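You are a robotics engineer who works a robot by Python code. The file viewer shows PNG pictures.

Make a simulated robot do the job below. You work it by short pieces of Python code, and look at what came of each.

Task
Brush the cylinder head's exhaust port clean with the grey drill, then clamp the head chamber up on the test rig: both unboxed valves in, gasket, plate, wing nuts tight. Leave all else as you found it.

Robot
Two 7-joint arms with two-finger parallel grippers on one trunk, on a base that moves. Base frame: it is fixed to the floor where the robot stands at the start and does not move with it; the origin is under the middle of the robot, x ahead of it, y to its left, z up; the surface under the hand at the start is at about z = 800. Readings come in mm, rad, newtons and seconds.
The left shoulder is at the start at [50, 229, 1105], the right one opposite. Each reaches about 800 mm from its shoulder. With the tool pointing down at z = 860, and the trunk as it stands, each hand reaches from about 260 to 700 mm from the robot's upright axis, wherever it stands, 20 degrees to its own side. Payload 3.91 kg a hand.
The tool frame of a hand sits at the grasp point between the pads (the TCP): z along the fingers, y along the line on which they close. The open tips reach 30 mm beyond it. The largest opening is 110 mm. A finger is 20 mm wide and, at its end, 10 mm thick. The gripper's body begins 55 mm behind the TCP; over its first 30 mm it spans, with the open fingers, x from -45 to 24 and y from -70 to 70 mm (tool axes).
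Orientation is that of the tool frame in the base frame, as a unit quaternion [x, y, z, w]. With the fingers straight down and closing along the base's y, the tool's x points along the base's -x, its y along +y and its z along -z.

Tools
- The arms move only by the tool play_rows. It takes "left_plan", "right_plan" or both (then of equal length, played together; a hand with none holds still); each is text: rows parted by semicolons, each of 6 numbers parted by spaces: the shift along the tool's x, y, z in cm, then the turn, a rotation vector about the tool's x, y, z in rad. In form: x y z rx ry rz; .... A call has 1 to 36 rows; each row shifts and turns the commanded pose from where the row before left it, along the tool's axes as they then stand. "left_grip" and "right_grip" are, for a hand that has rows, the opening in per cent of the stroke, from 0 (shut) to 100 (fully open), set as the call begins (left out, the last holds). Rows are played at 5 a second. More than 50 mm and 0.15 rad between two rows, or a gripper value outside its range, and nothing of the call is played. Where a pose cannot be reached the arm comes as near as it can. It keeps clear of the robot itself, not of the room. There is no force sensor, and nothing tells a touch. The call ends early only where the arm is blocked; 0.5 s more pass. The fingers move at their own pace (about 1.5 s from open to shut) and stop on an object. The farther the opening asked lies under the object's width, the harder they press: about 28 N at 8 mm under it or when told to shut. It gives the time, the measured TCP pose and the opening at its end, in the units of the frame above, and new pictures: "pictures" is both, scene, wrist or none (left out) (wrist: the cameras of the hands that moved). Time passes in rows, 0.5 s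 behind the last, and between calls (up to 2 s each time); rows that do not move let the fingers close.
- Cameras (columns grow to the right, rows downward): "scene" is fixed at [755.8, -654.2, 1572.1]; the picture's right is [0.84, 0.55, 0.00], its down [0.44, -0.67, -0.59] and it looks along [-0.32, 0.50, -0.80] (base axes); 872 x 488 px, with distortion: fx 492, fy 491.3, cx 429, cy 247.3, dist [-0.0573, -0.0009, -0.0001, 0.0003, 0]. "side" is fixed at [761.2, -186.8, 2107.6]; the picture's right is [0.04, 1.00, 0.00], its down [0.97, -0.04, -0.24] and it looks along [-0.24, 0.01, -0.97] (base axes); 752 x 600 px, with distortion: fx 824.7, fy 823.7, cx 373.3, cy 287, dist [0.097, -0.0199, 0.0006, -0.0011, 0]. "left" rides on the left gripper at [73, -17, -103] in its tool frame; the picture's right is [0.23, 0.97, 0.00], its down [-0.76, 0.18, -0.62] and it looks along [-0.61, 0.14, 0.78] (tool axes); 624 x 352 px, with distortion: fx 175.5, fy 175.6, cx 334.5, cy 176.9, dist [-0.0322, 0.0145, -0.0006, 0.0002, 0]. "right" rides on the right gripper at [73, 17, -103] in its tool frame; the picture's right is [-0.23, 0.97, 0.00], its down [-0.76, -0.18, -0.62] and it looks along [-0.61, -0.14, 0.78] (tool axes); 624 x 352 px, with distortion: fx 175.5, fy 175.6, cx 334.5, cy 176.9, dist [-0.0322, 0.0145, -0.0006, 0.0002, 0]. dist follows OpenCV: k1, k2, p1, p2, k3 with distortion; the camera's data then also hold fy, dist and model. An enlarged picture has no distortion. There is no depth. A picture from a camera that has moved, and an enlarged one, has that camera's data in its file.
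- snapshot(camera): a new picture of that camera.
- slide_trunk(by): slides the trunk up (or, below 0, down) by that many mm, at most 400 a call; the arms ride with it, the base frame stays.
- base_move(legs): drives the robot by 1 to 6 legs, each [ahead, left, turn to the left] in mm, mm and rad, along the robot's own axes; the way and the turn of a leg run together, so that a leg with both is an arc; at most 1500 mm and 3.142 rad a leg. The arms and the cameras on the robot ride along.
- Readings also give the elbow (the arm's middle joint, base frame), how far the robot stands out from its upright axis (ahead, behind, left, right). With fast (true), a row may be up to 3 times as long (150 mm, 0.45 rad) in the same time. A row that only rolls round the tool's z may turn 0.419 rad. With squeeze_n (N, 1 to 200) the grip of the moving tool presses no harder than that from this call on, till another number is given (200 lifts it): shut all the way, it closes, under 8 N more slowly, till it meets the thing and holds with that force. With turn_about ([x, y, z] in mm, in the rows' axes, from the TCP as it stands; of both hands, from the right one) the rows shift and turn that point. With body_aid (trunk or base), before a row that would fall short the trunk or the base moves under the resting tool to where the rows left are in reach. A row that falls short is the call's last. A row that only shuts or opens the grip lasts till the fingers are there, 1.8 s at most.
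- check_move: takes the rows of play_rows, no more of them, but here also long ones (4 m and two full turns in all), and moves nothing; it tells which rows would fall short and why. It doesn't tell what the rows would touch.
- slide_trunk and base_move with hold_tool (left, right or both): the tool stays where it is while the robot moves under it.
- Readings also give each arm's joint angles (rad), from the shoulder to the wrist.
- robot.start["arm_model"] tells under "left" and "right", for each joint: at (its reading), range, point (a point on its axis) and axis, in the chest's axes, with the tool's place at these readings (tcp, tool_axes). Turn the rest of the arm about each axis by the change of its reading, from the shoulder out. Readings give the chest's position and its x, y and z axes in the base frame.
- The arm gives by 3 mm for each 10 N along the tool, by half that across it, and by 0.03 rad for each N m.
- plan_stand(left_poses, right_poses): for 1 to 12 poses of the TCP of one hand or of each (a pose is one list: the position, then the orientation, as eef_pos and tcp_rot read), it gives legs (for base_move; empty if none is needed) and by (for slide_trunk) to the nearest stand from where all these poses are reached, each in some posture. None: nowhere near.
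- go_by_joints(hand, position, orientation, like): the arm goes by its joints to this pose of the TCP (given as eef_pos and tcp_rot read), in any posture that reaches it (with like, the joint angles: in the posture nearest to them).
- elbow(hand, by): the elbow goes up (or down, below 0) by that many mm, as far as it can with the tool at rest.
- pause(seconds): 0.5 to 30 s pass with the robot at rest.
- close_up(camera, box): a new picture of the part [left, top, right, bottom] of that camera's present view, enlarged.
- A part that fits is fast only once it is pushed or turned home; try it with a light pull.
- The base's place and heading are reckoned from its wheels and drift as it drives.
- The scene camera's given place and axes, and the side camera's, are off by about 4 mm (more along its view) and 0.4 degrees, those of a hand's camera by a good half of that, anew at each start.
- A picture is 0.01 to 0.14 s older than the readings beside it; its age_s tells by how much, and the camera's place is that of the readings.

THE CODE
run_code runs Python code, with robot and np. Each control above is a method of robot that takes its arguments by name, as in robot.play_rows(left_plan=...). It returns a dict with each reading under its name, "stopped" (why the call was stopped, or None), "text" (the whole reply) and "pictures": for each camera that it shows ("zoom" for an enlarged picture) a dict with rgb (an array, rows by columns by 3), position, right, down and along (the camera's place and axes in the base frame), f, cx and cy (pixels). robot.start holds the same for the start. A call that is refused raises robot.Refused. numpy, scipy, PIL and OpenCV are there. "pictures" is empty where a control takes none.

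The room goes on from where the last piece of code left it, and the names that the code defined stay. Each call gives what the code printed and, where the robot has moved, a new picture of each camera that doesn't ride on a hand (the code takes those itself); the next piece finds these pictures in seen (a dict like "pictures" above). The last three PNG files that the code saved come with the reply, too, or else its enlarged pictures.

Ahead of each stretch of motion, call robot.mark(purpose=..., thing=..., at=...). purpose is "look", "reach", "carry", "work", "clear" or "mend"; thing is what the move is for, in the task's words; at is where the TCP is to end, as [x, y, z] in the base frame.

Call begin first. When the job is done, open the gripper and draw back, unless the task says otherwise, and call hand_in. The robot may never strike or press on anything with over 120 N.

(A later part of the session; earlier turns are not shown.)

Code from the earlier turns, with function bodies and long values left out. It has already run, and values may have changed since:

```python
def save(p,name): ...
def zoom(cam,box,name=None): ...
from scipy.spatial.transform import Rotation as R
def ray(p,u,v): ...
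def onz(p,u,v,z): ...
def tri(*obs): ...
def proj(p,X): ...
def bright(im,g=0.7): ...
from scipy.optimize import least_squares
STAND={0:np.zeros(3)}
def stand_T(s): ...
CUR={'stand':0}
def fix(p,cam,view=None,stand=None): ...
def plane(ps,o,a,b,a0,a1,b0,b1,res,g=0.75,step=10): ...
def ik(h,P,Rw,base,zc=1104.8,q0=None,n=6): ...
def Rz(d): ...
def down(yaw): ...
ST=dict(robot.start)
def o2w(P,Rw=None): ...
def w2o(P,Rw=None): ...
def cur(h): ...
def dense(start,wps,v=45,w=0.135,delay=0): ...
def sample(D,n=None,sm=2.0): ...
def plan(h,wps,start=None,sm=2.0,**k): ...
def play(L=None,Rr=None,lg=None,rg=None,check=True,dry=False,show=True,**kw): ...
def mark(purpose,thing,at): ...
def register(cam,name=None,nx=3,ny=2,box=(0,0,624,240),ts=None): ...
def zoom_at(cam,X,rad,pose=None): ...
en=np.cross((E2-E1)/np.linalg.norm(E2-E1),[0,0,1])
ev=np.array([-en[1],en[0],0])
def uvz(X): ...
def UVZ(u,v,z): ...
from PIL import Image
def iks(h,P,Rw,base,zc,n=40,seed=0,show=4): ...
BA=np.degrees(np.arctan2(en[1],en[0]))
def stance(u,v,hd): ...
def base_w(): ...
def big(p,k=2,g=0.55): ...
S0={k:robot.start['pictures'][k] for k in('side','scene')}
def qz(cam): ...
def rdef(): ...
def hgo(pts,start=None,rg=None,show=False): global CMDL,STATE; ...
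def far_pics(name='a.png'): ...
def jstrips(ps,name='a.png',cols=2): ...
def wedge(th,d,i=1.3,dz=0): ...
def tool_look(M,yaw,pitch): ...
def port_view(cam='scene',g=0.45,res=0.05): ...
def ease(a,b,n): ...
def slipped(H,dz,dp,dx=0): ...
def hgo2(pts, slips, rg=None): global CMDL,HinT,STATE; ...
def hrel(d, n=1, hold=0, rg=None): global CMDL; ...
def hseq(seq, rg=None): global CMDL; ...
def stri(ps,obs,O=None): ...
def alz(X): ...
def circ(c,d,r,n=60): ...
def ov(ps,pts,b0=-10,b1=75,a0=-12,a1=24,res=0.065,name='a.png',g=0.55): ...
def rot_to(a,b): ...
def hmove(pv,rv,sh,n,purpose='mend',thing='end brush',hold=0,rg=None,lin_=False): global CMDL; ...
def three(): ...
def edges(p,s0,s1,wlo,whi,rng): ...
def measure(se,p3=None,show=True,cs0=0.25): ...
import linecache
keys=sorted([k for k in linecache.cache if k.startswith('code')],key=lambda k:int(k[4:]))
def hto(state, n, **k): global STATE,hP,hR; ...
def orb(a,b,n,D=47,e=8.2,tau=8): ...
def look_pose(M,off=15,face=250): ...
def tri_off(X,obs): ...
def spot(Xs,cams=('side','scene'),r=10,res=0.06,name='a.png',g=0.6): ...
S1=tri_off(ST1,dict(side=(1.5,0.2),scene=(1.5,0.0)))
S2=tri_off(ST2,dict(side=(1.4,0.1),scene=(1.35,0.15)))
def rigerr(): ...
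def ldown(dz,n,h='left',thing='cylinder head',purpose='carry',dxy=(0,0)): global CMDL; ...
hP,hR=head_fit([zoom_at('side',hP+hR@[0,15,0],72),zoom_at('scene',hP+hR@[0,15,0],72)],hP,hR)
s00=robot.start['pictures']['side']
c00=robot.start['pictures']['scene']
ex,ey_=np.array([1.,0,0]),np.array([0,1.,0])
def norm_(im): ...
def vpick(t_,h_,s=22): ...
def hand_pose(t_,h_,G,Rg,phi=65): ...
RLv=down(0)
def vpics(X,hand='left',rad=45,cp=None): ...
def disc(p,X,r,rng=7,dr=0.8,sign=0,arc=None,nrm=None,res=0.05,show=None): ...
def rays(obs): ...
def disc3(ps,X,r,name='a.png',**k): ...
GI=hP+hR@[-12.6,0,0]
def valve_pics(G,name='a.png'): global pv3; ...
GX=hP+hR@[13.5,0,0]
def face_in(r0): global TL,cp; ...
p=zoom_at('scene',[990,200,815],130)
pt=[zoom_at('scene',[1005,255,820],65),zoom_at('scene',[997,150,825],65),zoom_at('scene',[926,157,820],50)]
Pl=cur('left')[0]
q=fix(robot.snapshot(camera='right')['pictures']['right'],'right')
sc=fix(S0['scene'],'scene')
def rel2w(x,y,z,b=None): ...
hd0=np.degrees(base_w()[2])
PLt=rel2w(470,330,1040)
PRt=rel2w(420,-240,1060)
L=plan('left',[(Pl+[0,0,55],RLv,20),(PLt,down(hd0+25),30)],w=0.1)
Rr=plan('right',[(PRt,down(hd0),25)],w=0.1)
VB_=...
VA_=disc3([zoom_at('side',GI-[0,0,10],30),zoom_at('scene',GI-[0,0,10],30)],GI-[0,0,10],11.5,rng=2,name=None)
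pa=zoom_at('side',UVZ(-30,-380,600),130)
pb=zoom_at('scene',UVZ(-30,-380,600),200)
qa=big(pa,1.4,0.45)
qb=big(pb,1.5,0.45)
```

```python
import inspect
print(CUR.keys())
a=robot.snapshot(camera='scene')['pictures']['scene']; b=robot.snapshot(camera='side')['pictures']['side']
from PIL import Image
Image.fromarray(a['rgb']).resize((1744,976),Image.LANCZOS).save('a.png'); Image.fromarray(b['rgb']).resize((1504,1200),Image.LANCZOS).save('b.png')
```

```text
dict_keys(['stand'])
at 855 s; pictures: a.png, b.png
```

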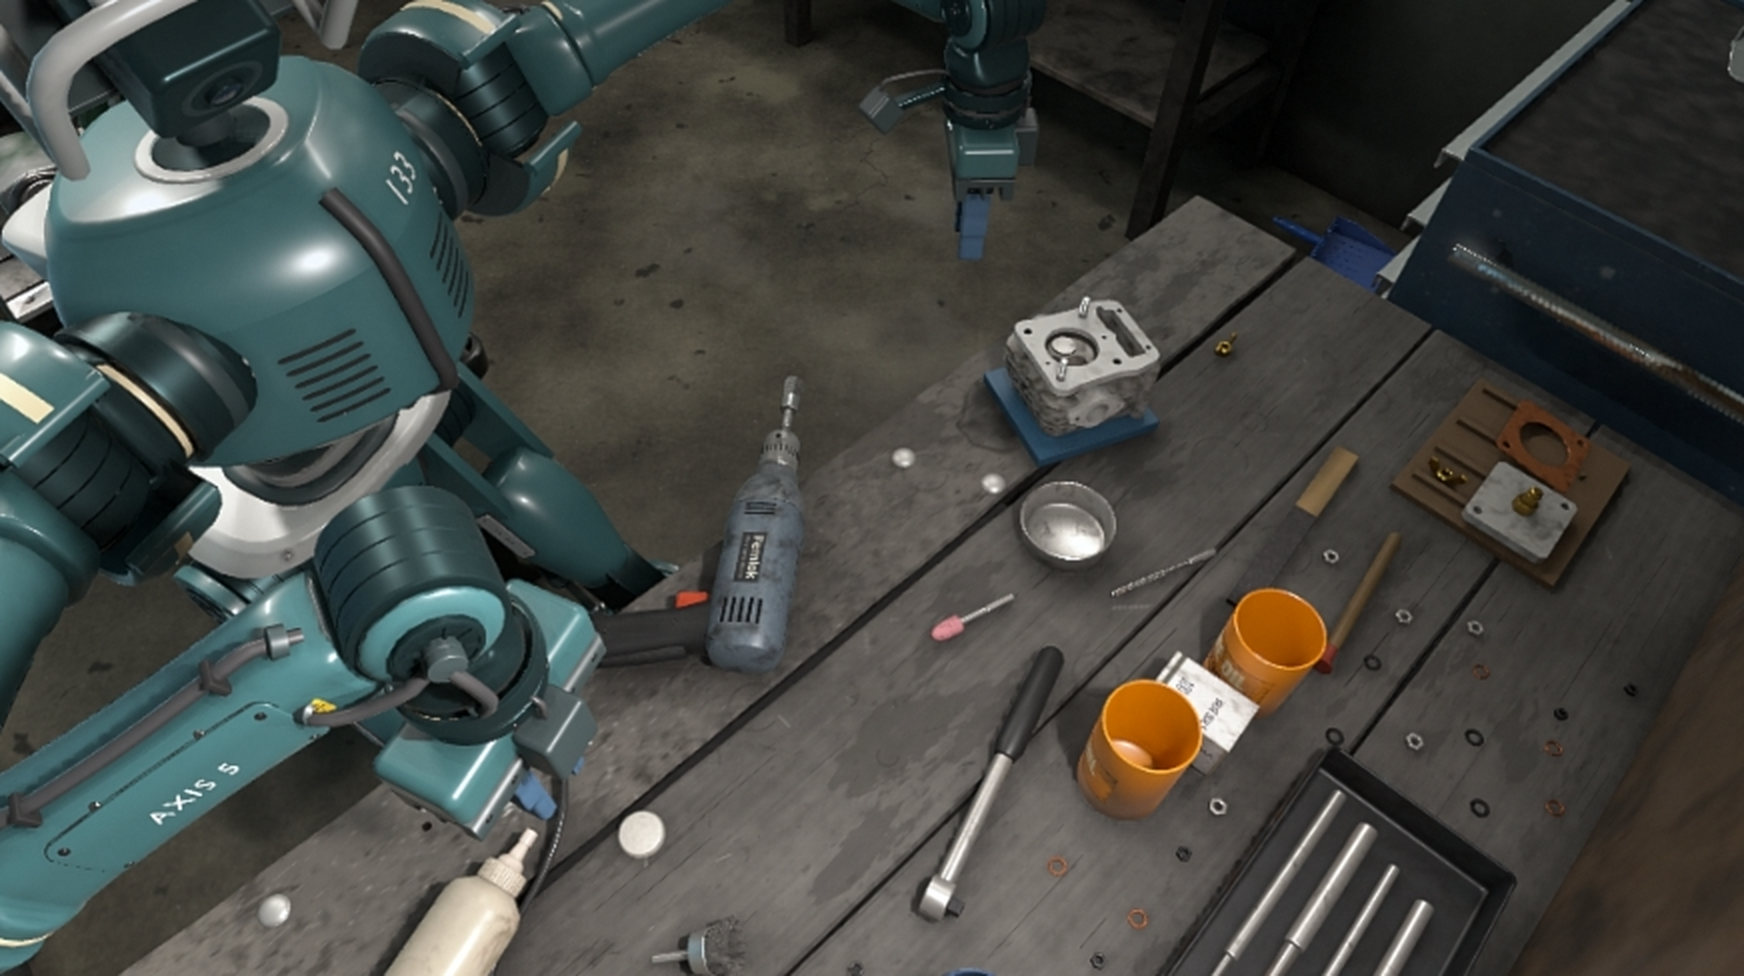

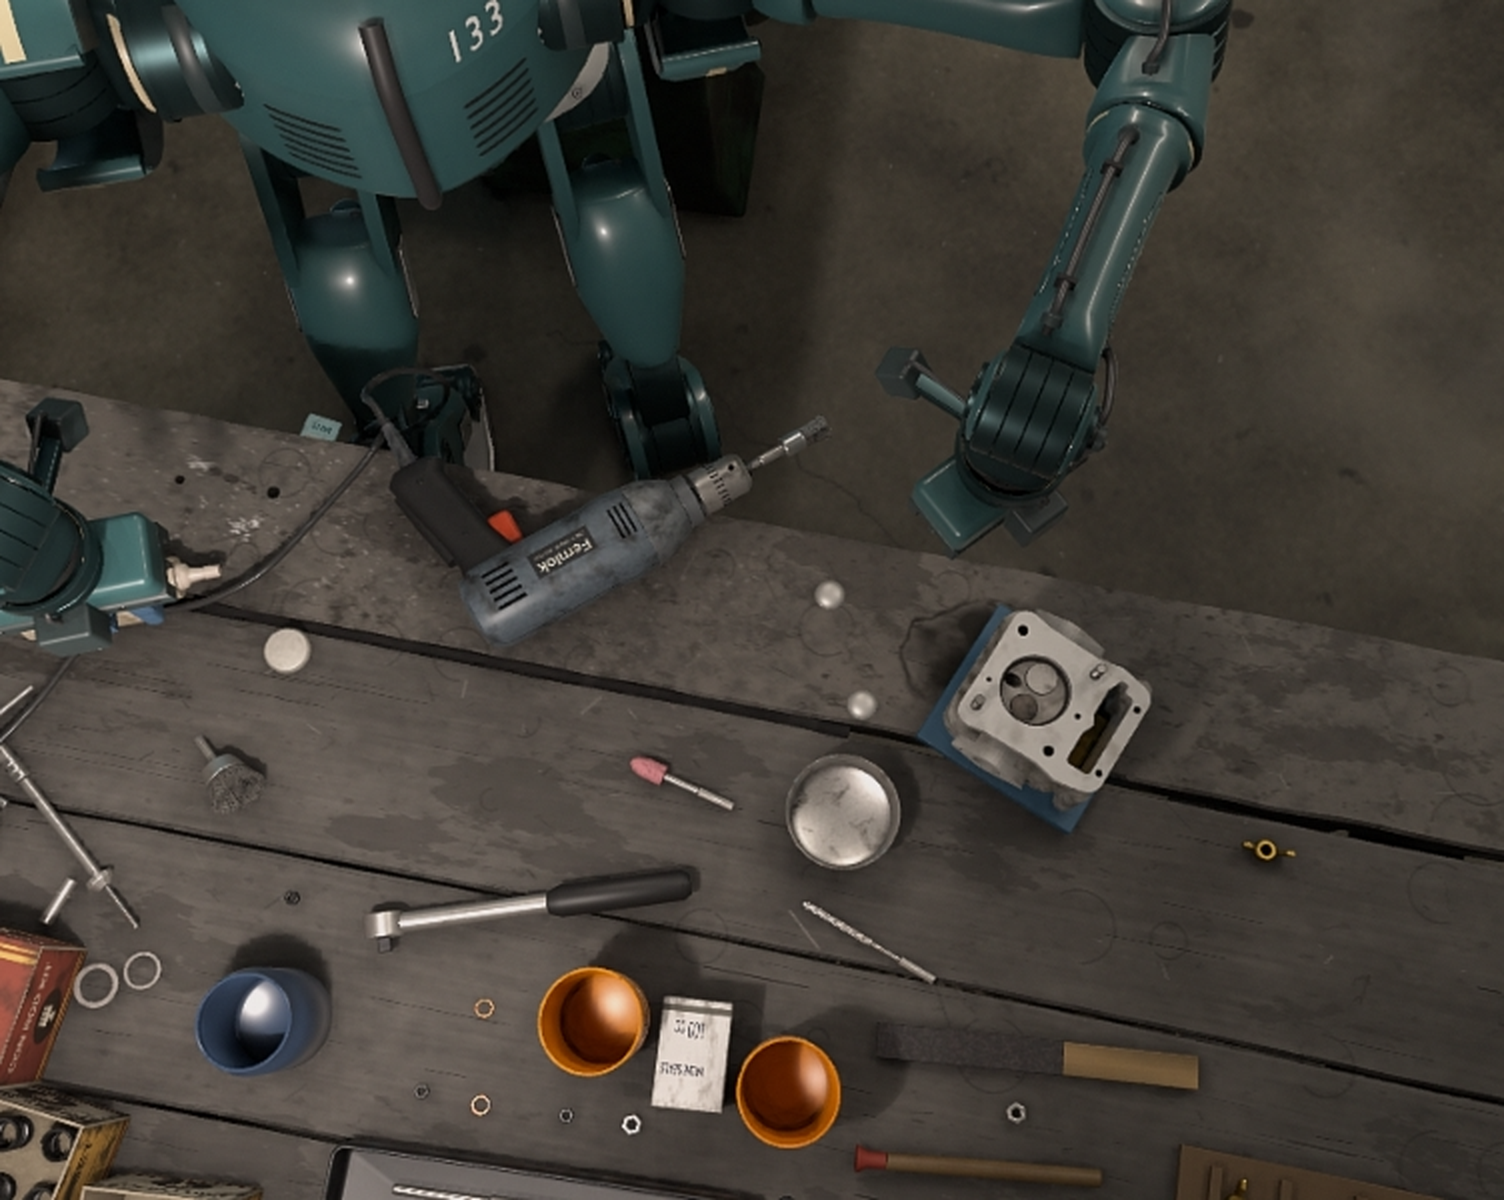

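```python
z=zoom('side',[140,140,300,270]); save(bright(z['rgb'],2.0) if False else np.clip(255*(z['rgb']/255.)**0.6,0,255).astype(np.uint8),'a.png') if False else Image.fromarray(np.clip(255*(z['rgb']/255.)**0.6,0,255).astype(np.uint8)).save('a.png')
print(z['rgb'].shape)
print({k:v for k,v in ST.items() if k not in('text',)})
print(STAND)
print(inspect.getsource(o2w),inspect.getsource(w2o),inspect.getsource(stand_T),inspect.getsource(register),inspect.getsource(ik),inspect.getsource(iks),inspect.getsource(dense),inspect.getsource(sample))
```

```text
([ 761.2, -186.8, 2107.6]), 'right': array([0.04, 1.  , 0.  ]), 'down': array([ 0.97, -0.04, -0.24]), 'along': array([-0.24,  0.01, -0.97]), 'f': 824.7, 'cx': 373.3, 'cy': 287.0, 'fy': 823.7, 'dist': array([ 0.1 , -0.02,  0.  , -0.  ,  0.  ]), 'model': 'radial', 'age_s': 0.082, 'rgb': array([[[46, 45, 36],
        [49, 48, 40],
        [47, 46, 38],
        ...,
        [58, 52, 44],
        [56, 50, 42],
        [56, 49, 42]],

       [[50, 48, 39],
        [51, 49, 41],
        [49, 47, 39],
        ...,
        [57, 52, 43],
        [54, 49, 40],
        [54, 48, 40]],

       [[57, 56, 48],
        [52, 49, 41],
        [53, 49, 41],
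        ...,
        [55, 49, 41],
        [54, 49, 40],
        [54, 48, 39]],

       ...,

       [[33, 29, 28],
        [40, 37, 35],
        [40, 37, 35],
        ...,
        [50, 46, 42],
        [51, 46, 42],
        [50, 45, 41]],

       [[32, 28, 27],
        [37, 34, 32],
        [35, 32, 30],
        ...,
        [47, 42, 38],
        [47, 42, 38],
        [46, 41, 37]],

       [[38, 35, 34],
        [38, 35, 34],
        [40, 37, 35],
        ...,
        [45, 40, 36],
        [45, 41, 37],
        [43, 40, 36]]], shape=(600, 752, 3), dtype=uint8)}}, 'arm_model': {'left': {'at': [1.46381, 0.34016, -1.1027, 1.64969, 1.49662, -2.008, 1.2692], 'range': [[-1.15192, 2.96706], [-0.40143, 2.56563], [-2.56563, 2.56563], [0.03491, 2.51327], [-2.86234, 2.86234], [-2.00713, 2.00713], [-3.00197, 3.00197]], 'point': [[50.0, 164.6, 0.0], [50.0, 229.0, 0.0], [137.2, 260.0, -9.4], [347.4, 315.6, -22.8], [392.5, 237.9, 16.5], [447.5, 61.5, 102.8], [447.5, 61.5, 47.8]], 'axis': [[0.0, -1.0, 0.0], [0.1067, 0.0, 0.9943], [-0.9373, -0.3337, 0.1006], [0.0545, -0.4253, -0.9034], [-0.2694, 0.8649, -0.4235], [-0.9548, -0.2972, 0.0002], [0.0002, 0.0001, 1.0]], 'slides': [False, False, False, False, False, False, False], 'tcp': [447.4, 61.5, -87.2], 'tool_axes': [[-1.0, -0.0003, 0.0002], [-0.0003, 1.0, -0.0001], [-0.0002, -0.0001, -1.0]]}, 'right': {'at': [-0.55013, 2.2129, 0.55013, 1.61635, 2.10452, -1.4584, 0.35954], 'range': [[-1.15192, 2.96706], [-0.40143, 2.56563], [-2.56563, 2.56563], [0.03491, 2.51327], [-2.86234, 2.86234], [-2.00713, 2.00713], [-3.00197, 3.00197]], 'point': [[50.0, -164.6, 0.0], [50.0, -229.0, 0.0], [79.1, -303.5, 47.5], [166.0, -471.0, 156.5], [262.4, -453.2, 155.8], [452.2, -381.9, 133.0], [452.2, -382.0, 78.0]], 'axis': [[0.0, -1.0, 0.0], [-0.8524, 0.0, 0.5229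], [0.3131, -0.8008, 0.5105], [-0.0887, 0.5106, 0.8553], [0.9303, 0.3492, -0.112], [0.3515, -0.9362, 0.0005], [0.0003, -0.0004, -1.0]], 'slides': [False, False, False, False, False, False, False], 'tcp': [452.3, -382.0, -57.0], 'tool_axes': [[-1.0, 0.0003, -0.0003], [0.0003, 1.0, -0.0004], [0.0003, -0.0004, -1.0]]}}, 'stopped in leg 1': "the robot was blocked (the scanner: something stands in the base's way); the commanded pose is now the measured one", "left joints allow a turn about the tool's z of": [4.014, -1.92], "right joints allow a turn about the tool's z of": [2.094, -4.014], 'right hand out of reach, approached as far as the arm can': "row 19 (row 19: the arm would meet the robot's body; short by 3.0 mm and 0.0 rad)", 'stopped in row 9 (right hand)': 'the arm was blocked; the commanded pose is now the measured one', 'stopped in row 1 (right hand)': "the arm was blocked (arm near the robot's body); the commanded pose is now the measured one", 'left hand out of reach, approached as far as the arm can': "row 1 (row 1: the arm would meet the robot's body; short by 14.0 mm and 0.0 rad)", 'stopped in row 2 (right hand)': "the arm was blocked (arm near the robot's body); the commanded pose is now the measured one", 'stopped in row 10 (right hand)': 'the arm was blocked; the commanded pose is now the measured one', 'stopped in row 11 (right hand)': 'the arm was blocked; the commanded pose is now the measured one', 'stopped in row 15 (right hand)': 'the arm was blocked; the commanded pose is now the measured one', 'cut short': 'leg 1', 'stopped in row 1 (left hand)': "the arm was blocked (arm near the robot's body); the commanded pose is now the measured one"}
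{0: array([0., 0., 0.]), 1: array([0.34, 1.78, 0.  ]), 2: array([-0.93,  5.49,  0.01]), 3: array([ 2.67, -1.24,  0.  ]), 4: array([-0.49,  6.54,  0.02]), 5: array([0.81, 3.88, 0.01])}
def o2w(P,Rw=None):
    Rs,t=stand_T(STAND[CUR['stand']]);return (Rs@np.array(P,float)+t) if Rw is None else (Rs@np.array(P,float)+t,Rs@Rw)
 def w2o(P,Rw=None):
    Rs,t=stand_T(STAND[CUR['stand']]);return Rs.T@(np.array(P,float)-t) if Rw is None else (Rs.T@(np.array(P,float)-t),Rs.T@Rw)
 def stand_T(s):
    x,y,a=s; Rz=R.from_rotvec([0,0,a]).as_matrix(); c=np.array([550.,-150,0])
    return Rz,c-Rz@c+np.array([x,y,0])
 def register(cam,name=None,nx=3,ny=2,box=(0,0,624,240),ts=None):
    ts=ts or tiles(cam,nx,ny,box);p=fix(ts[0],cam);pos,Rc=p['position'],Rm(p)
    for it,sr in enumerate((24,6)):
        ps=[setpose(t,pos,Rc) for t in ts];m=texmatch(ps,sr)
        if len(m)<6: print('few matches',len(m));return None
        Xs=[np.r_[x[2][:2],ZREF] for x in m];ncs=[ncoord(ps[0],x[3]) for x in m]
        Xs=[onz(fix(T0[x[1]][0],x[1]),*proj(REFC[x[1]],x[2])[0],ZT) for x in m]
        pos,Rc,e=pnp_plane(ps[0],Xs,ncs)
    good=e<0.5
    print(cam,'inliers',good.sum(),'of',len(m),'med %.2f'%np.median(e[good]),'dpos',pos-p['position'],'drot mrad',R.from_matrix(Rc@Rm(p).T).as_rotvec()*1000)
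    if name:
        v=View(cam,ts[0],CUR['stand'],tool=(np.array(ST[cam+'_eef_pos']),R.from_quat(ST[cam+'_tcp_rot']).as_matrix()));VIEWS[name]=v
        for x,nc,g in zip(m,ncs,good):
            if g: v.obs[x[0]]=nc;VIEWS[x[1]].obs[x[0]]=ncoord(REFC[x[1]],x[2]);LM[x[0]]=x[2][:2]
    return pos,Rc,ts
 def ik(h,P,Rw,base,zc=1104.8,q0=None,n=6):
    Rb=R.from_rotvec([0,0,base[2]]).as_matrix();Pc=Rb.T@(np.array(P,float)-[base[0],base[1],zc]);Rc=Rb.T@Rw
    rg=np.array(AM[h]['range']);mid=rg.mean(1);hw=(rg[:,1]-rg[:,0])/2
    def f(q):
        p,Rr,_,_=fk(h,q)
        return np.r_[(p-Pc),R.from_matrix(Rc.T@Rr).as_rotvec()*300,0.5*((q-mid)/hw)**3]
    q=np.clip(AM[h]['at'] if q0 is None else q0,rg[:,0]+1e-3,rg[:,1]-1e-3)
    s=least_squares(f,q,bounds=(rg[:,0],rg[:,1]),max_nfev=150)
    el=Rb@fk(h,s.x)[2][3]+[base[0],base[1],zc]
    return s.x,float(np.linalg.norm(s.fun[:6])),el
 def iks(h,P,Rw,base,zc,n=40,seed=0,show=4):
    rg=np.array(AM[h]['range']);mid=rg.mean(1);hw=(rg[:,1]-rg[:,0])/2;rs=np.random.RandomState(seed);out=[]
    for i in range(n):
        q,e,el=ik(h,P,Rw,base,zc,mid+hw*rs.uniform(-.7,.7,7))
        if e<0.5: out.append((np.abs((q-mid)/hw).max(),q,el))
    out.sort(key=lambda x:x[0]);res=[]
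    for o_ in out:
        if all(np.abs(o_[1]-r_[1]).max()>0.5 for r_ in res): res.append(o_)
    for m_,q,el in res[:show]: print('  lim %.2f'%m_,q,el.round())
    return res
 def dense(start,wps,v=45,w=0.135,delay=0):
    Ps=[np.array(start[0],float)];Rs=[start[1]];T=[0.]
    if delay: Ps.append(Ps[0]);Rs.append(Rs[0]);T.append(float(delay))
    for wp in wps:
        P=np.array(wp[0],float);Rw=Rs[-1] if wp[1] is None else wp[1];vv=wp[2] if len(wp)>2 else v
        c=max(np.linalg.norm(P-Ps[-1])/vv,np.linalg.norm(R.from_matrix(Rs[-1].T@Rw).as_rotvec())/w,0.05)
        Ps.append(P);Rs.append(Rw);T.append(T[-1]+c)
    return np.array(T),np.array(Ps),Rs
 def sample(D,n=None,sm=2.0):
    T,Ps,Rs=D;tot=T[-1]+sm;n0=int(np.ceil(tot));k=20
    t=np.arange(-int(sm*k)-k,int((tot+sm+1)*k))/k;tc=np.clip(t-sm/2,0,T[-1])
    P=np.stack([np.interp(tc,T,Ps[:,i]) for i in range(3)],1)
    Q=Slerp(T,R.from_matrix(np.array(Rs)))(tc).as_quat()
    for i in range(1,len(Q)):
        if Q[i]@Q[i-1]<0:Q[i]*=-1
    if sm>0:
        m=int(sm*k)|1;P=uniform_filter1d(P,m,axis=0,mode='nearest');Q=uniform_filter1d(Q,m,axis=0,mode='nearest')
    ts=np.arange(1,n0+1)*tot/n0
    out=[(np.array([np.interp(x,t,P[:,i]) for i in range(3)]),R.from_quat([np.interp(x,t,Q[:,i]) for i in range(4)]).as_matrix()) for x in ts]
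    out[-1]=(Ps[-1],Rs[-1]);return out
at 855 s; pictures: a.png
```

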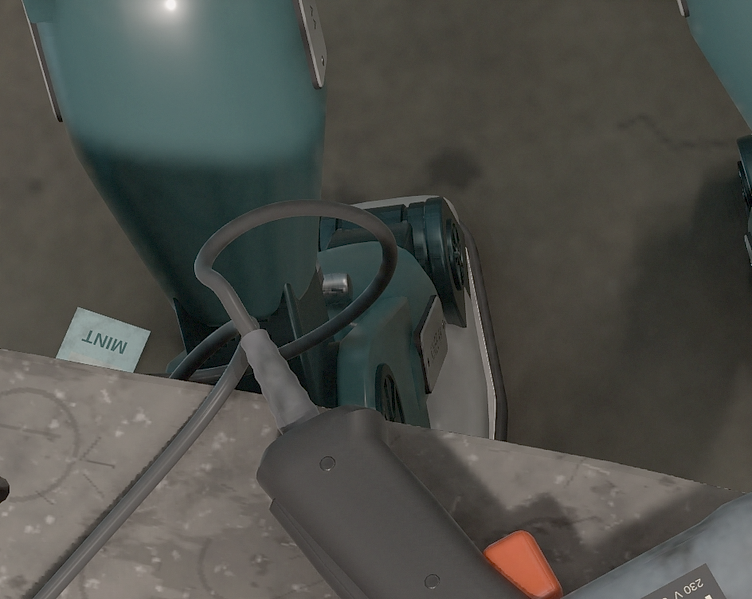

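```python
for k,v in ST.items():
    if k.startswith(('left_','right_','chest','base','stands','how')) or 'stand' in k: print(k,v)
sc=fix(S0['scene'],'scene')
for px in [(570,117),(398,21),(640,108),(167,23),(600,99),(648,126)]:
    print(px,'floor',uvz(onz(sc,*px,0)).round(),'bench',uvz(onz(sc,*px,799)).round())
print('rig',uvz(hP),'S1',uvz(S1),'S2',uvz(S2))
qL=np.array(ST['left_joint angles'])
tg={'gasket':(1003,256,845),'plate':(999,156,850),'nutA':(923,155,845),'nutB':(671,215,835),'S1':(564,-12,945),'S2':(545,78,945)}
for st in [(-270,310,-45),(-250,330,-50),(-260,340,-45),(-250,350,-40)]:
    b=stance(*st);sh=rel2w(50,229,1105,b)
    print(st,np.round(b,2),{k:(int(np.linalg.norm(np.array(v)+[0,0,190]-sh)),(Rz(-np.degrees(b[2]))@(np.array(v)-[b[0],b[1],0]))[:2].round().tolist()) for k,v in tg.items()})
```

```text
left_eef_pos [455.6, -20.8, 1039.7]
left_tcp_rot [-0.291, 0.957, -0.001, 0.001]
left_gripper_width 27.9
left_joint angles [1.962, 1.019, -1.717, 1.627, 1.785, -1.744, 1.047]
left_elbow [179.9, 93.7, 1172.9]
right_eef_pos [496.0, -590.0, 1059.8]
right_tcp_rot [-0.079, 0.997, 0.001, -0.002]
right_gripper_width 18.4
right_joint angles [1.848, 0.934, -1.461, 1.855, 1.834, -1.84, 0.965]
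right_elbow [352.7, -840.0, 1167.5]
stands out [517.0, 295.0, 547.0, 531.0]
chest position [42.6, -419.3, 1107.9]
chest axes [[0.9879, 0.1549, 0.0], [-0.1549, 0.9879, 0.0], [0.0, 0.0, 1.0]]
(570, 117) floor [-473. 1458.    0.] bench [  6. 498. 799.]
(398, 21) floor [-1764.  1450.     0.] bench [-630.  494.  799.]
(640, 108) floor [-268. 1787.    0.] bench [106. 660. 799.]
(167, 23) floor [-2789.   408.     0.] bench [-1134.   -19.   799.]
(600, 99) floor [-453. 1696.    0.] bench [ 15. 615. 799.]
(648, 126) floor [-163. 1690.    0.] bench [158. 612. 799.]
rig [118.59 195.27 892.45] S1 [137.56 153.65 915.32] S2 [ 98.69 236.94 915.27]
(-270, 310, -45) [202.16 231.52  -1.01] {'gasket': (587, [405.0, 692.0]), 'plate': (600, [487.0, 635.0]), 'nutA': (528, [448.0, 570.0]), 'nutB': (277, [263.0, 388.0]), 'S1': (353, [399.0, 177.0]), 'S2': (264, [312.0, 209.0])}
(-250, 330, -50) [226.12 246.55  -1.1 ] {'gasket': (556, [345.0, 696.0]), 'plate': (570, [432.0, 647.0]), 'nutA': (498, [399.0, 579.0]), 'nutB': (249, [231.0, 382.0]), 'S1': (338, [384.0, 183.0]), 'S2': (248, [295.0, 207.0])}
(-260, 340, -45) [218.61 258.53  -1.01] {'gasket': (573, [419.0, 663.0]), 'plate': (592, [501.0, 607.0]), 'nutA': (521, [462.0, 542.0]), 'nutB': (274, [277.0, 360.0]), 'S1': (372, [413.0, 149.0]), 'S2': (282, [326.0, 181.0])}
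(-250, 350, -40) [230.59 266.04  -0.92] {'gasket': (574, [474.0, 610.0]), 'plate': (596, [551.0, 547.0]), 'nutA': (527, [506.0, 485.0]), 'nutB': (283, [306.0, 321.0]), 'S1': (396, [423.0, 98.0]), 'S2': (305, [340.0, 137.0])}
at 855 s; pictures: none, as the robot has not moved
```

```python
print(type(s00),type(c00))
def rgbof(p): return p['rgb'] if isinstance(p,dict) else p
def gam(a,g=0.6): return np.clip(255*(np.array(a)/255.)**g,0,255).astype(np.uint8)
st0=robot.start['pictures']
Image.fromarray(gam(st0['scene']['rgb'])).resize((1744,976),Image.LANCZOS).save('a.png')
z=zoom('scene',[690,180,830,300]);Image.fromarray(gam(z['rgb'],0.7)).resize((z['rgb'].shape[1]*2,z['rgb'].shape[0]*2),Image.LANCZOS).save('b.png')
r=robot.snapshot(camera='left')['pictures']['left'];r2=robot.snapshot(camera='right')['pictures']['right']
Image.fromarray(gam(np.vstack([r['rgb'],r2['rgb']]),0.7)).resize((1248,1408),Image.LANCZOS).save('c.png')
```

```text
<class 'dict'> <class 'dict'>
at 855 s; pictures: a.png, b.png, c.png
```

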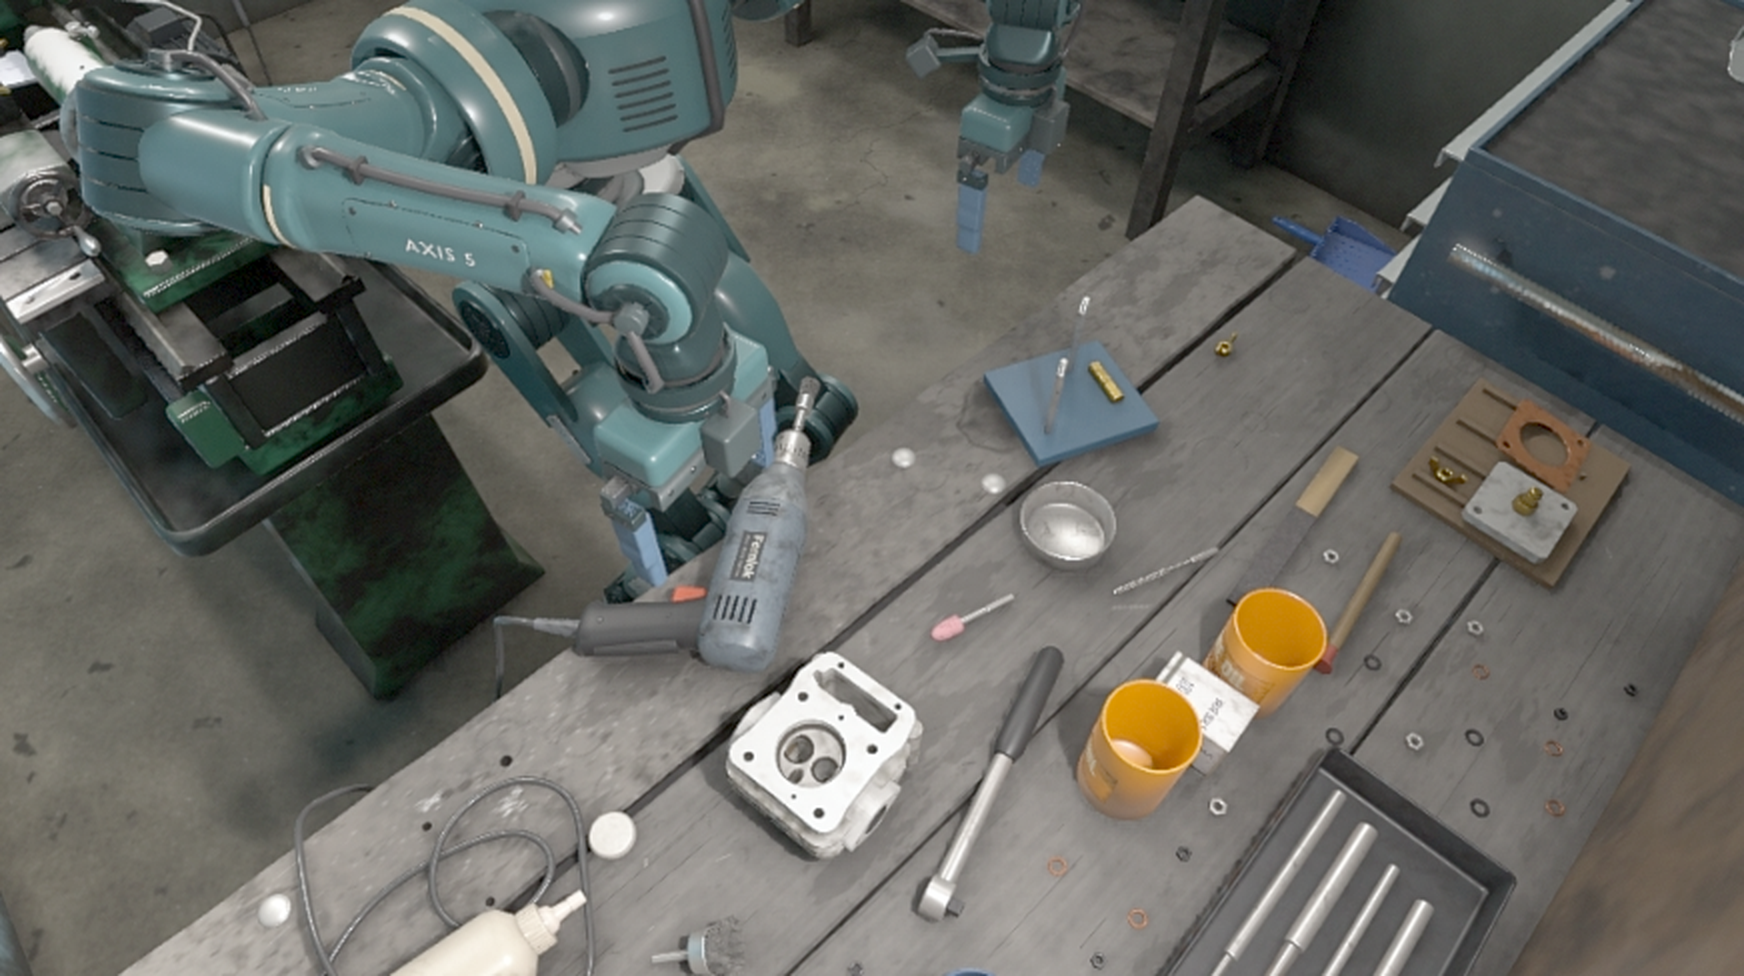

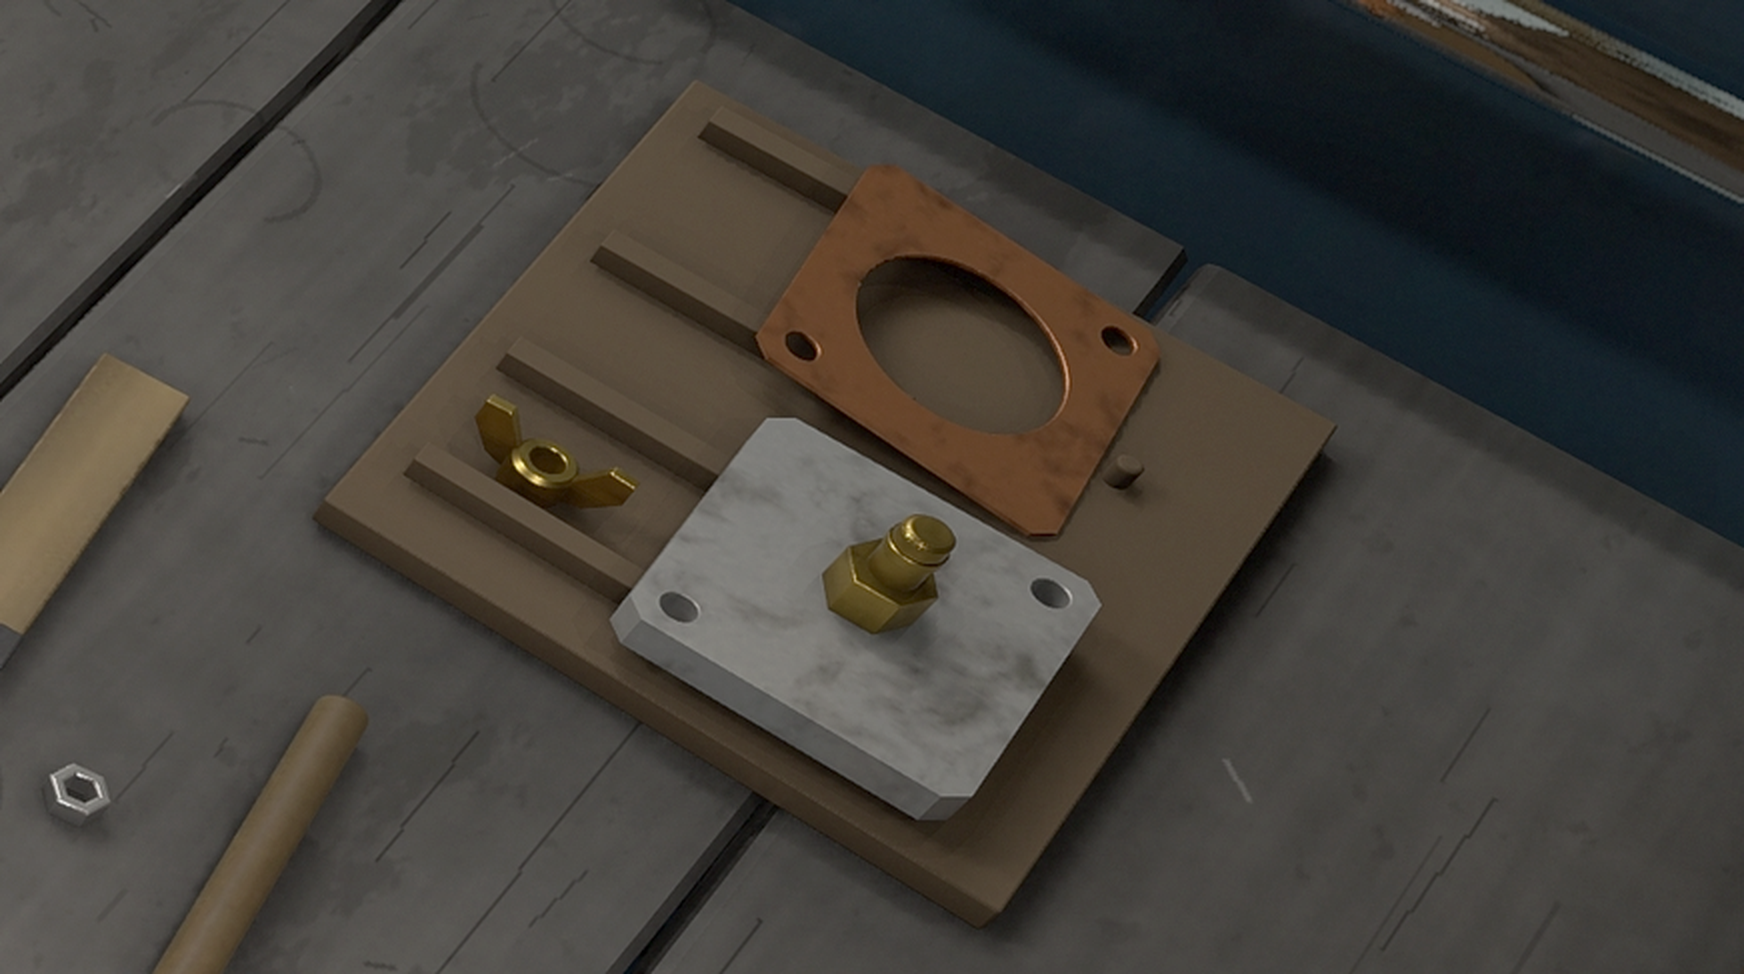

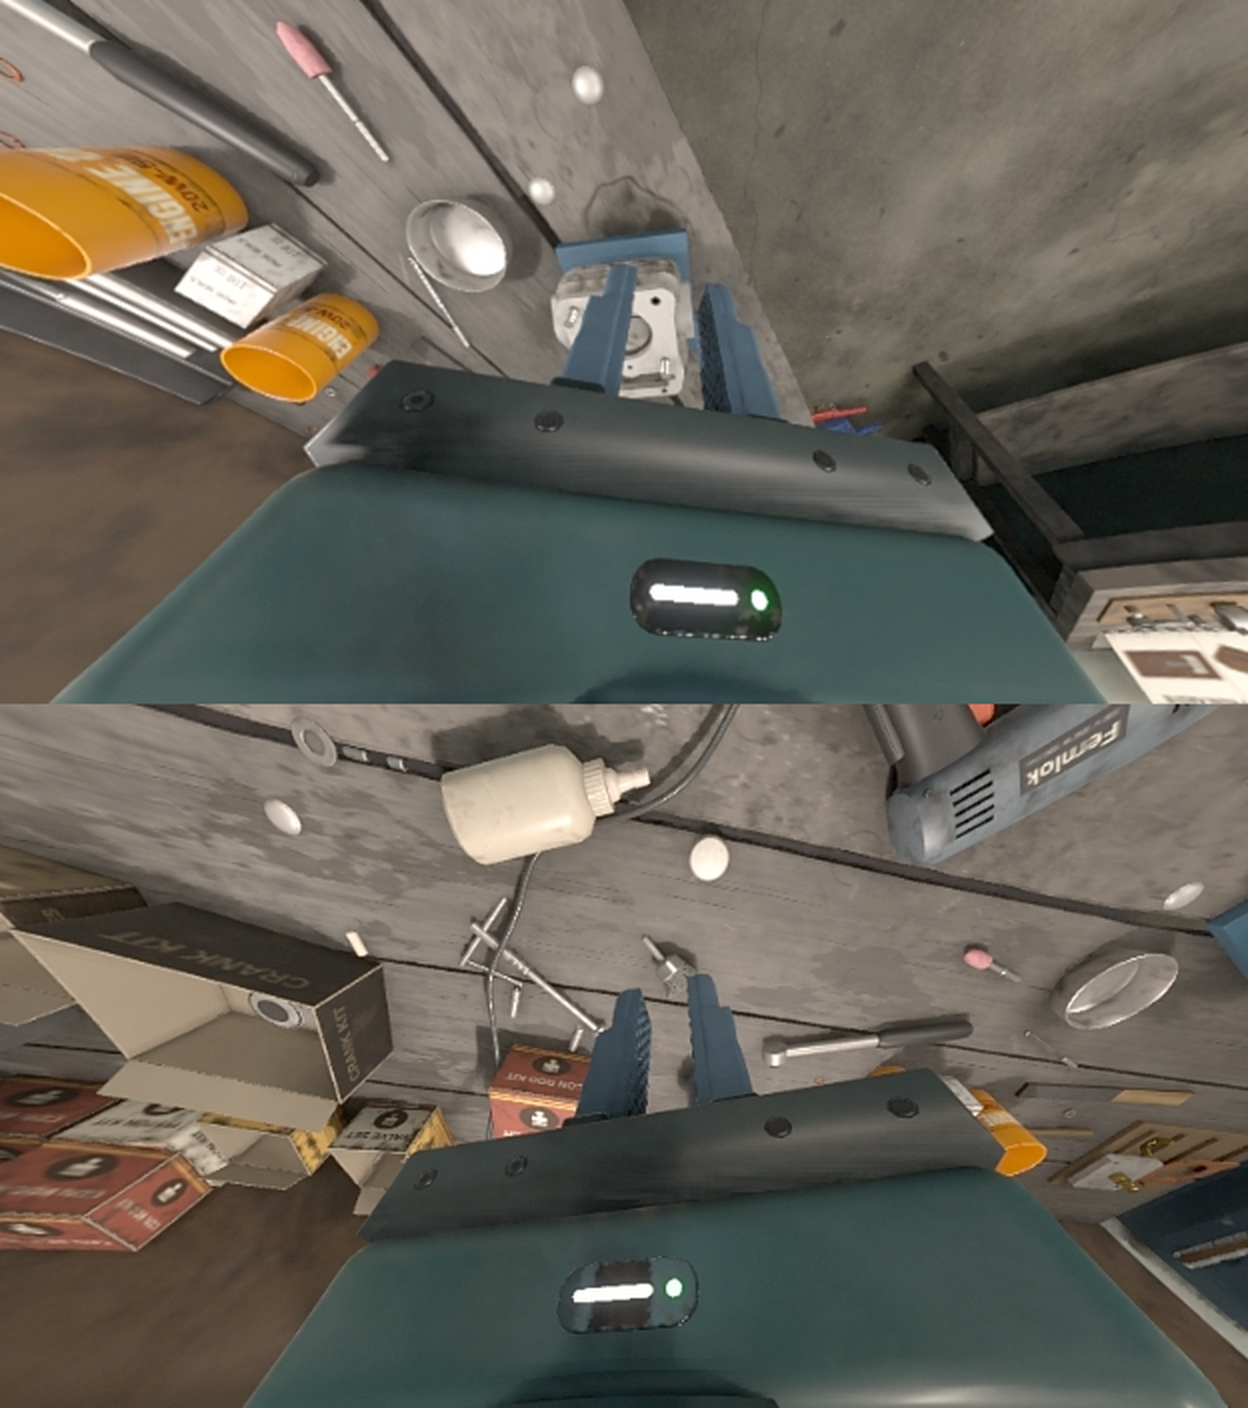

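```python
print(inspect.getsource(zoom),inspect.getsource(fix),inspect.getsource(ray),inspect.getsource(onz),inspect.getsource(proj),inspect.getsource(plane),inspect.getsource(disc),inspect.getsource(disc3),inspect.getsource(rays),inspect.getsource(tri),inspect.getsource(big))
zt=zoom('scene',[690,180,830,300]);print(zt['rgb'].shape,zt['f'])
px=lambda x,y:((x-.5)/2,(y-.5)/2)
gp=[(865,169),(895,165),(1150,333),(1160,357),(1058,531),(1033,533),(767,355),(757,333),(801,346),(1120,341)]
pp=[(768,419),(797,418),(1088,581),(1101,604),(972,796),(942,795),(625,621),(613,603),(679,607),(1051,593)]
def model(a,b,c): # x along v(+), y along -u ; a half in x, b half in y
    return np.array([(a-c,b),(a,b-c),(a,-b+c),(a-c,-b),(-a+c,-b),(-a,-b+c),(-a,b-c),(-a+c,b),(-33.9,30.9),(33.9,-30.9)])
for nm,pts,x0 in(('plate',pp,[999,156,825]),('gasket',gp,[1003,256,815])):
    ob=np.array([px(*q) for q in pts])
    def f(s):
        Rr=Rz(79)@R.from_rotvec(s[3:6]).as_matrix();M=model(*s[6:9]);X=s[:3]+M@Rr[:,:2].T
        return (proj(zt,X)-ob).ravel()
    s=least_squares(f,np.r_[x0,0,0,0,44,41,4]);Rr=Rz(79)@R.from_rotvec(s.x[3:6]).as_matrix()
    print(nm,s.x[:3],'rot deg',np.degrees(s.x[3:6]),'dims',s.x[6:],'n',Rr[:,2],'rms',np.sqrt((s.fun**2).mean()))
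```

```text
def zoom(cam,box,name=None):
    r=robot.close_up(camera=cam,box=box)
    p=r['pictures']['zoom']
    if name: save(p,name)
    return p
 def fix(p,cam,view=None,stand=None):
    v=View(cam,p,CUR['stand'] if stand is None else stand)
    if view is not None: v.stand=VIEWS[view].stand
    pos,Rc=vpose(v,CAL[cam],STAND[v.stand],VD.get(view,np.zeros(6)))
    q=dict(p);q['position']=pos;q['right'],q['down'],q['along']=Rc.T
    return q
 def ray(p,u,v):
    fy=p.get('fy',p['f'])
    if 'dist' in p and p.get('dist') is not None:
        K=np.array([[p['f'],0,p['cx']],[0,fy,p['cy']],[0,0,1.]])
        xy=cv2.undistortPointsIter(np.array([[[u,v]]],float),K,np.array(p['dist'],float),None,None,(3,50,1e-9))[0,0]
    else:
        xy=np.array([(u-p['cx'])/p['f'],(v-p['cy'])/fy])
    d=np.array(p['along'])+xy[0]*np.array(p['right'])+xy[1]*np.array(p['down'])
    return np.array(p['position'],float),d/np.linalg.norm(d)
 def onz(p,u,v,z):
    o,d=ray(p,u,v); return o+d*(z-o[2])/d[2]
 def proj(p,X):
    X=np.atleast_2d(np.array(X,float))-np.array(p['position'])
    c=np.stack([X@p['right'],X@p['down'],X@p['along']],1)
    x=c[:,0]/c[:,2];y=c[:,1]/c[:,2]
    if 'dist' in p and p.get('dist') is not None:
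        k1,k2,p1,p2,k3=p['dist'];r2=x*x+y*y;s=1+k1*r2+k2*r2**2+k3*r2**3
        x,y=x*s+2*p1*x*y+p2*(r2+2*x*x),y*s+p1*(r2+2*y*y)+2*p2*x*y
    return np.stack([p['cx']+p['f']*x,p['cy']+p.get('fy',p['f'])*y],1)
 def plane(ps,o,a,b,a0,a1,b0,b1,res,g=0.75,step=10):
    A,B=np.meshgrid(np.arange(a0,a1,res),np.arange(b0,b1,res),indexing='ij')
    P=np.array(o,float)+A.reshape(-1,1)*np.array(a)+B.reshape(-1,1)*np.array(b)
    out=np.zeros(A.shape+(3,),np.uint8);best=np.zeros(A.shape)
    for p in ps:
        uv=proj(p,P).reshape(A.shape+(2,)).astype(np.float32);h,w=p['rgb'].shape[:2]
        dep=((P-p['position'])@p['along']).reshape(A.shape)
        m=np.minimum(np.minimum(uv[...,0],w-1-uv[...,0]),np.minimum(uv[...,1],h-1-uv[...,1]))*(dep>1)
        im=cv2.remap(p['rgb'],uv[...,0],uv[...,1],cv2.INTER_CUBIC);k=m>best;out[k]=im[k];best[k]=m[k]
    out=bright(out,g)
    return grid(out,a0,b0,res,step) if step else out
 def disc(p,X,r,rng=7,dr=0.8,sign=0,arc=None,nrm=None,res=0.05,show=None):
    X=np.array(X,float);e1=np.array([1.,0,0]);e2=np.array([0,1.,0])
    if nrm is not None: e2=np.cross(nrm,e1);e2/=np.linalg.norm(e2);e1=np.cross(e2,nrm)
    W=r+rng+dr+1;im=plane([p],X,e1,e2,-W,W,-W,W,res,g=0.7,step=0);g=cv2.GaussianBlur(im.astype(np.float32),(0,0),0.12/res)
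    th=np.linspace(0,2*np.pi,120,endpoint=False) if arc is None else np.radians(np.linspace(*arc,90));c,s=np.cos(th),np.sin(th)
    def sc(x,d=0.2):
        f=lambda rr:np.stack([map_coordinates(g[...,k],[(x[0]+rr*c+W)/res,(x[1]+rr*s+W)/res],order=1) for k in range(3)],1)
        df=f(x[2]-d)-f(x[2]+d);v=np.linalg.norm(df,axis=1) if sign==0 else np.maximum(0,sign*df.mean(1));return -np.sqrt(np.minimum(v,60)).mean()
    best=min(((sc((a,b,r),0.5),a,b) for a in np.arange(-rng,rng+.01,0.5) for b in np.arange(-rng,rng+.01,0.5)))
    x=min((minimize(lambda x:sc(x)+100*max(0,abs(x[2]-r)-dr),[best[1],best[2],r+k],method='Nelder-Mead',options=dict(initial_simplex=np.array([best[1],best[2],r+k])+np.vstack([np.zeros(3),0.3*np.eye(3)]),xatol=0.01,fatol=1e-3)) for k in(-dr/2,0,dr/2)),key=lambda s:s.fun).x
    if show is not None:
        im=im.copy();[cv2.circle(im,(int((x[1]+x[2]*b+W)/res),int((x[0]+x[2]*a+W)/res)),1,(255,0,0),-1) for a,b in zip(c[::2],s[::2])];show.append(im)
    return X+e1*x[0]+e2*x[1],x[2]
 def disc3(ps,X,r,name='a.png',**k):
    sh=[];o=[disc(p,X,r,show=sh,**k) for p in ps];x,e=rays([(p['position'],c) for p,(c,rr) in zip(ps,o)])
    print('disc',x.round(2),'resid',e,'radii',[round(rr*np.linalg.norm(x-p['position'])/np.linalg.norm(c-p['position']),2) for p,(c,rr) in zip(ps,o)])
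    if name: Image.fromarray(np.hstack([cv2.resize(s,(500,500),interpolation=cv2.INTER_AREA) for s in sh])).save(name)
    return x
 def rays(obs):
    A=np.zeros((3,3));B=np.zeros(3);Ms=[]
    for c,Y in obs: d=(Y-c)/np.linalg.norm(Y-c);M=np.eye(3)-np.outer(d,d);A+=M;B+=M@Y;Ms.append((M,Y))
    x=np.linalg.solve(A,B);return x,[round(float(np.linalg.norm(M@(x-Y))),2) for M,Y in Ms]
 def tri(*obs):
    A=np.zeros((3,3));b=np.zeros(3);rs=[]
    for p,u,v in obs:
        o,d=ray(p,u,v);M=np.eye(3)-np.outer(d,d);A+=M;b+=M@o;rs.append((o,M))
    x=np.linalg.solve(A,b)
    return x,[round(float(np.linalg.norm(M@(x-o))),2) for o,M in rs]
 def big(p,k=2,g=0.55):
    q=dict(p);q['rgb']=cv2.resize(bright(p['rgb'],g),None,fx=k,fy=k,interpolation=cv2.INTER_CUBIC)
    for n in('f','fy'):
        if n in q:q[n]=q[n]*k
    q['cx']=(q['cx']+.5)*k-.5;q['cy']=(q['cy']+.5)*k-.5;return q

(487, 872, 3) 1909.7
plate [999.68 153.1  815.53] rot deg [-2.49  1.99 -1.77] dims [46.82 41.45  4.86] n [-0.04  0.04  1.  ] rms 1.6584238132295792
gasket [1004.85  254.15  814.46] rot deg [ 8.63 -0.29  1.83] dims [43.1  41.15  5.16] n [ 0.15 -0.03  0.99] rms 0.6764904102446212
at 855 s; pictures: 2512_zoom.png
```

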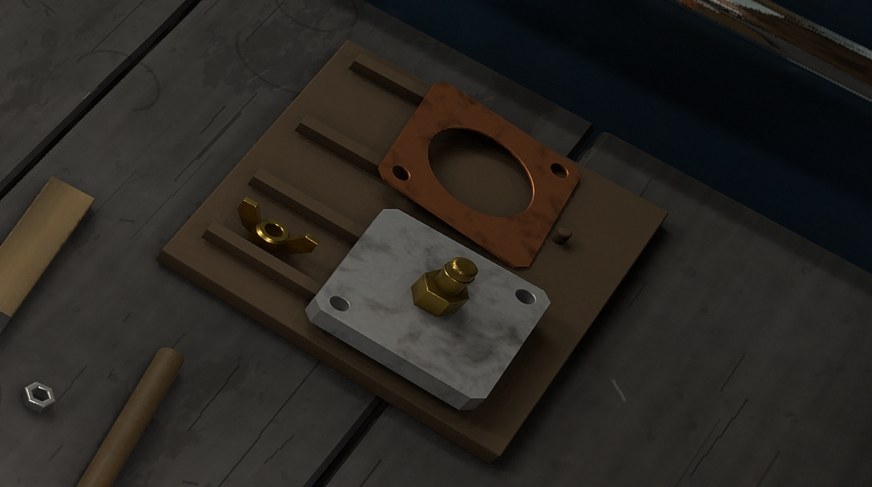

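```python
zt=fix(zt,'scene')
def model(a,b,c,hx,hy):
    return np.array([(a-c,b),(a,b-c),(a,-b+c),(a-c,-b),(-a+c,-b),(-a,-b+c),(-a,b-c),(-a+c,b),(-hx,hy),(hx,-hy)])
for nm,pts,x0 in(('plate',pp,[999,156,825]),('gasket',gp,[1003,256,815])):
    ob=np.array([px(*q) for q in pts])
    def f(s):
        Rr=Rz(79)@R.from_rotvec(s[3:6]).as_matrix();M=model(*s[6:9],45.95*np.cos(s[9]),45.95*np.sin(s[9]));X=s[:3]+M@Rr[:,:2].T
        return (proj(zt,X)-ob).ravel()
    s=least_squares(f,np.r_[x0,0,0,0,44,41,4,0.74]);Rr=Rz(79)@R.from_rotvec(s.x[3:6]).as_matrix()
    print(nm,s.x[:3],'rot deg',np.degrees(s.x[3:6]),'dims',s.x[6:9],45.95*np.cos(s.x[9]),45.95*np.sin(s.x[9]),'n',Rr[:,2],'rms',np.sqrt((s.fun**2).mean()),s.fun.round(1))
# tool chest
sc=fix(S0['scene'],'scene')
for nm,q in dict(h0=(727,125),h1=(870,208),top0=(737,76),top1=(870,137),low0=(695,147)).items():
    o,d=ray(sc,*q);print(nm,[uvz(o+d*((vv-uvz(o)[1])/(d@ev))).round().tolist() for vv in(560,600,640,680)])
z=zoom_at('right',UVZ(400,640,860),200);Image.fromarray(gam(z['rgb'],0.6)).save('a.png');zr=z
```

```text
plate [965.21  43.07 922.56] rot deg [-2.6  11.3  -2.21] dims [50.67 35.85  4.4 ] 37.59119158291412 26.425457713664052 n [-0.    0.2   0.98] rms 1.4015435374534015 [-0.3  0.4 -1.4  2.2  1.1 -0.6  2.3 -2.  -0.9  1.7 -0.7  0.9  2.  -0.4  1.4 -1.9 -1.7 -0.3 -1.8 -0.1]
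gasket [1012.87  291.07  788.42] rot deg [ 9.6  -4.1   2.85] dims [41.79 42.95  5.28] 32.63501504591898 32.347461924432984 n [ 0.15 -0.1   0.98] rms 0.6342422265893335 [ 0.9 -1.2 -1.4  0.7  0.1 -0.1  0.8  0.   0.2  0.1 -0.6 -0.7  0.4  0.6  0.4 -0.6 -0.4  0.5 -0.5  0.5]
h0 [[324.0, 560.0, 933.0], [318.0, 600.0, 907.0], [312.0, 640.0, 881.0], [306.0, 680.0, 855.0]]
h1 [[622.0, 560.0, 922.0], [628.0, 600.0, 896.0], [634.0, 640.0, 870.0], [640.0, 680.0, 843.0]]
top0 [[294.0, 560.0, 1035.0], [287.0, 600.0, 1013.0], [280.0, 640.0, 991.0], [273.0, 680.0, 969.0]]
top1 [[541.0, 560.0, 1042.0], [544.0, 600.0, 1021.0], [547.0, 640.0, 999.0], [550.0, 680.0, 978.0]]
low0 [[289.0, 560.0, 849.0], [282.0, 600.0, 820.0], [274.0, 640.0, 791.0], [267.0, 680.0, 762.0]]
at 855 s; pictures: a.png
```

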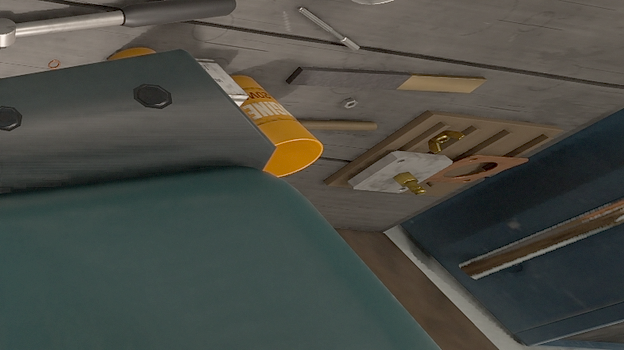

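```python
zr=fix(zr,'right') if False else zr
o1,d1=ray(sc,727,125);_,d2=ray(sc,870,208);n=np.cross(d1,d2)
for q in[(466,273),(560,236),(620,210)]:
    o,d=ray(zr,*q);t=((o1-o)@n)/(d@n);print('handle',uvz(o+d*t).round())
_,d1=ray(sc,737,76);_,d2=ray(sc,870,137);n=np.cross(d1,d2)
for q in[(515,335),(620,303)]:
    o,d=ray(zr,*q);t=((o1-o)@n)/(d@n);print('top',uvz(o+d*t).round())
# lathe
s0=fix(st0['scene'],'scene',stand=0)
for nm,q in dict(trayA=(242,183),trayB=(95,277),footA=(271,287),footB=(192,349),wheel=(18,200),bedA=(198,185),bedB=(135,238)).items():
    print(nm,[uvz(onz(s0,*q,zz)).round().tolist() for zz in(0,700,760,820)])
z=zoom_at('right',(985,190,820),130);Image.fromarray(gam(z['rgb'],0.6)).resize((z['rgb'].shape[1]*2,z['rgb'].shape[0]*2),Image.LANCZOS).save('a.png')
```

```text
handle [662. 608. 890.]
handle [540. 617. 888.]
handle [475. 627. 883.]
top [761. 765. 939.]
top [617. 756. 939.]
trayA [[-1207.0, 26.0, 0.0], [-461.0, -178.0, 700.0], [-397.0, -195.0, 760.0], [-333.0, -213.0, 820.0]]
trayB [[-1172.0, -665.0, -0.0], [-442.0, -561.0, 700.0], [-379.0, -552.0, 760.0], [-316.0, -544.0, 820.0]]
footA [[-650.0, -181.0, 0.0], [-152.0, -293.0, 700.0], [-110.0, -302.0, 760.0], [-67.0, -312.0, 820.0]]
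footB [[-625.0, -527.0, 0.0], [-138.0, -485.0, 700.0], [-97.0, -481.0, 760.0], [-55.0, -477.0, 820.0]]
wheel [[-1843.0, -773.0, 0.0], [-814.0, -621.0, 700.0], [-726.0, -608.0, 760.0], [-638.0, -595.0, 820.0]]
bedA [[-1336.0, -125.0, 0.0], [-533.0, -261.0, 700.0], [-464.0, -273.0, 760.0], [-395.0, -285.0, 820.0]]
bedB [[-1246.0, -463.0, 0.0], [-483.0, -449.0, 700.0], [-417.0, -448.0, 760.0], [-352.0, -447.0, 820.0]]
at 855 s; pictures: a.png
```

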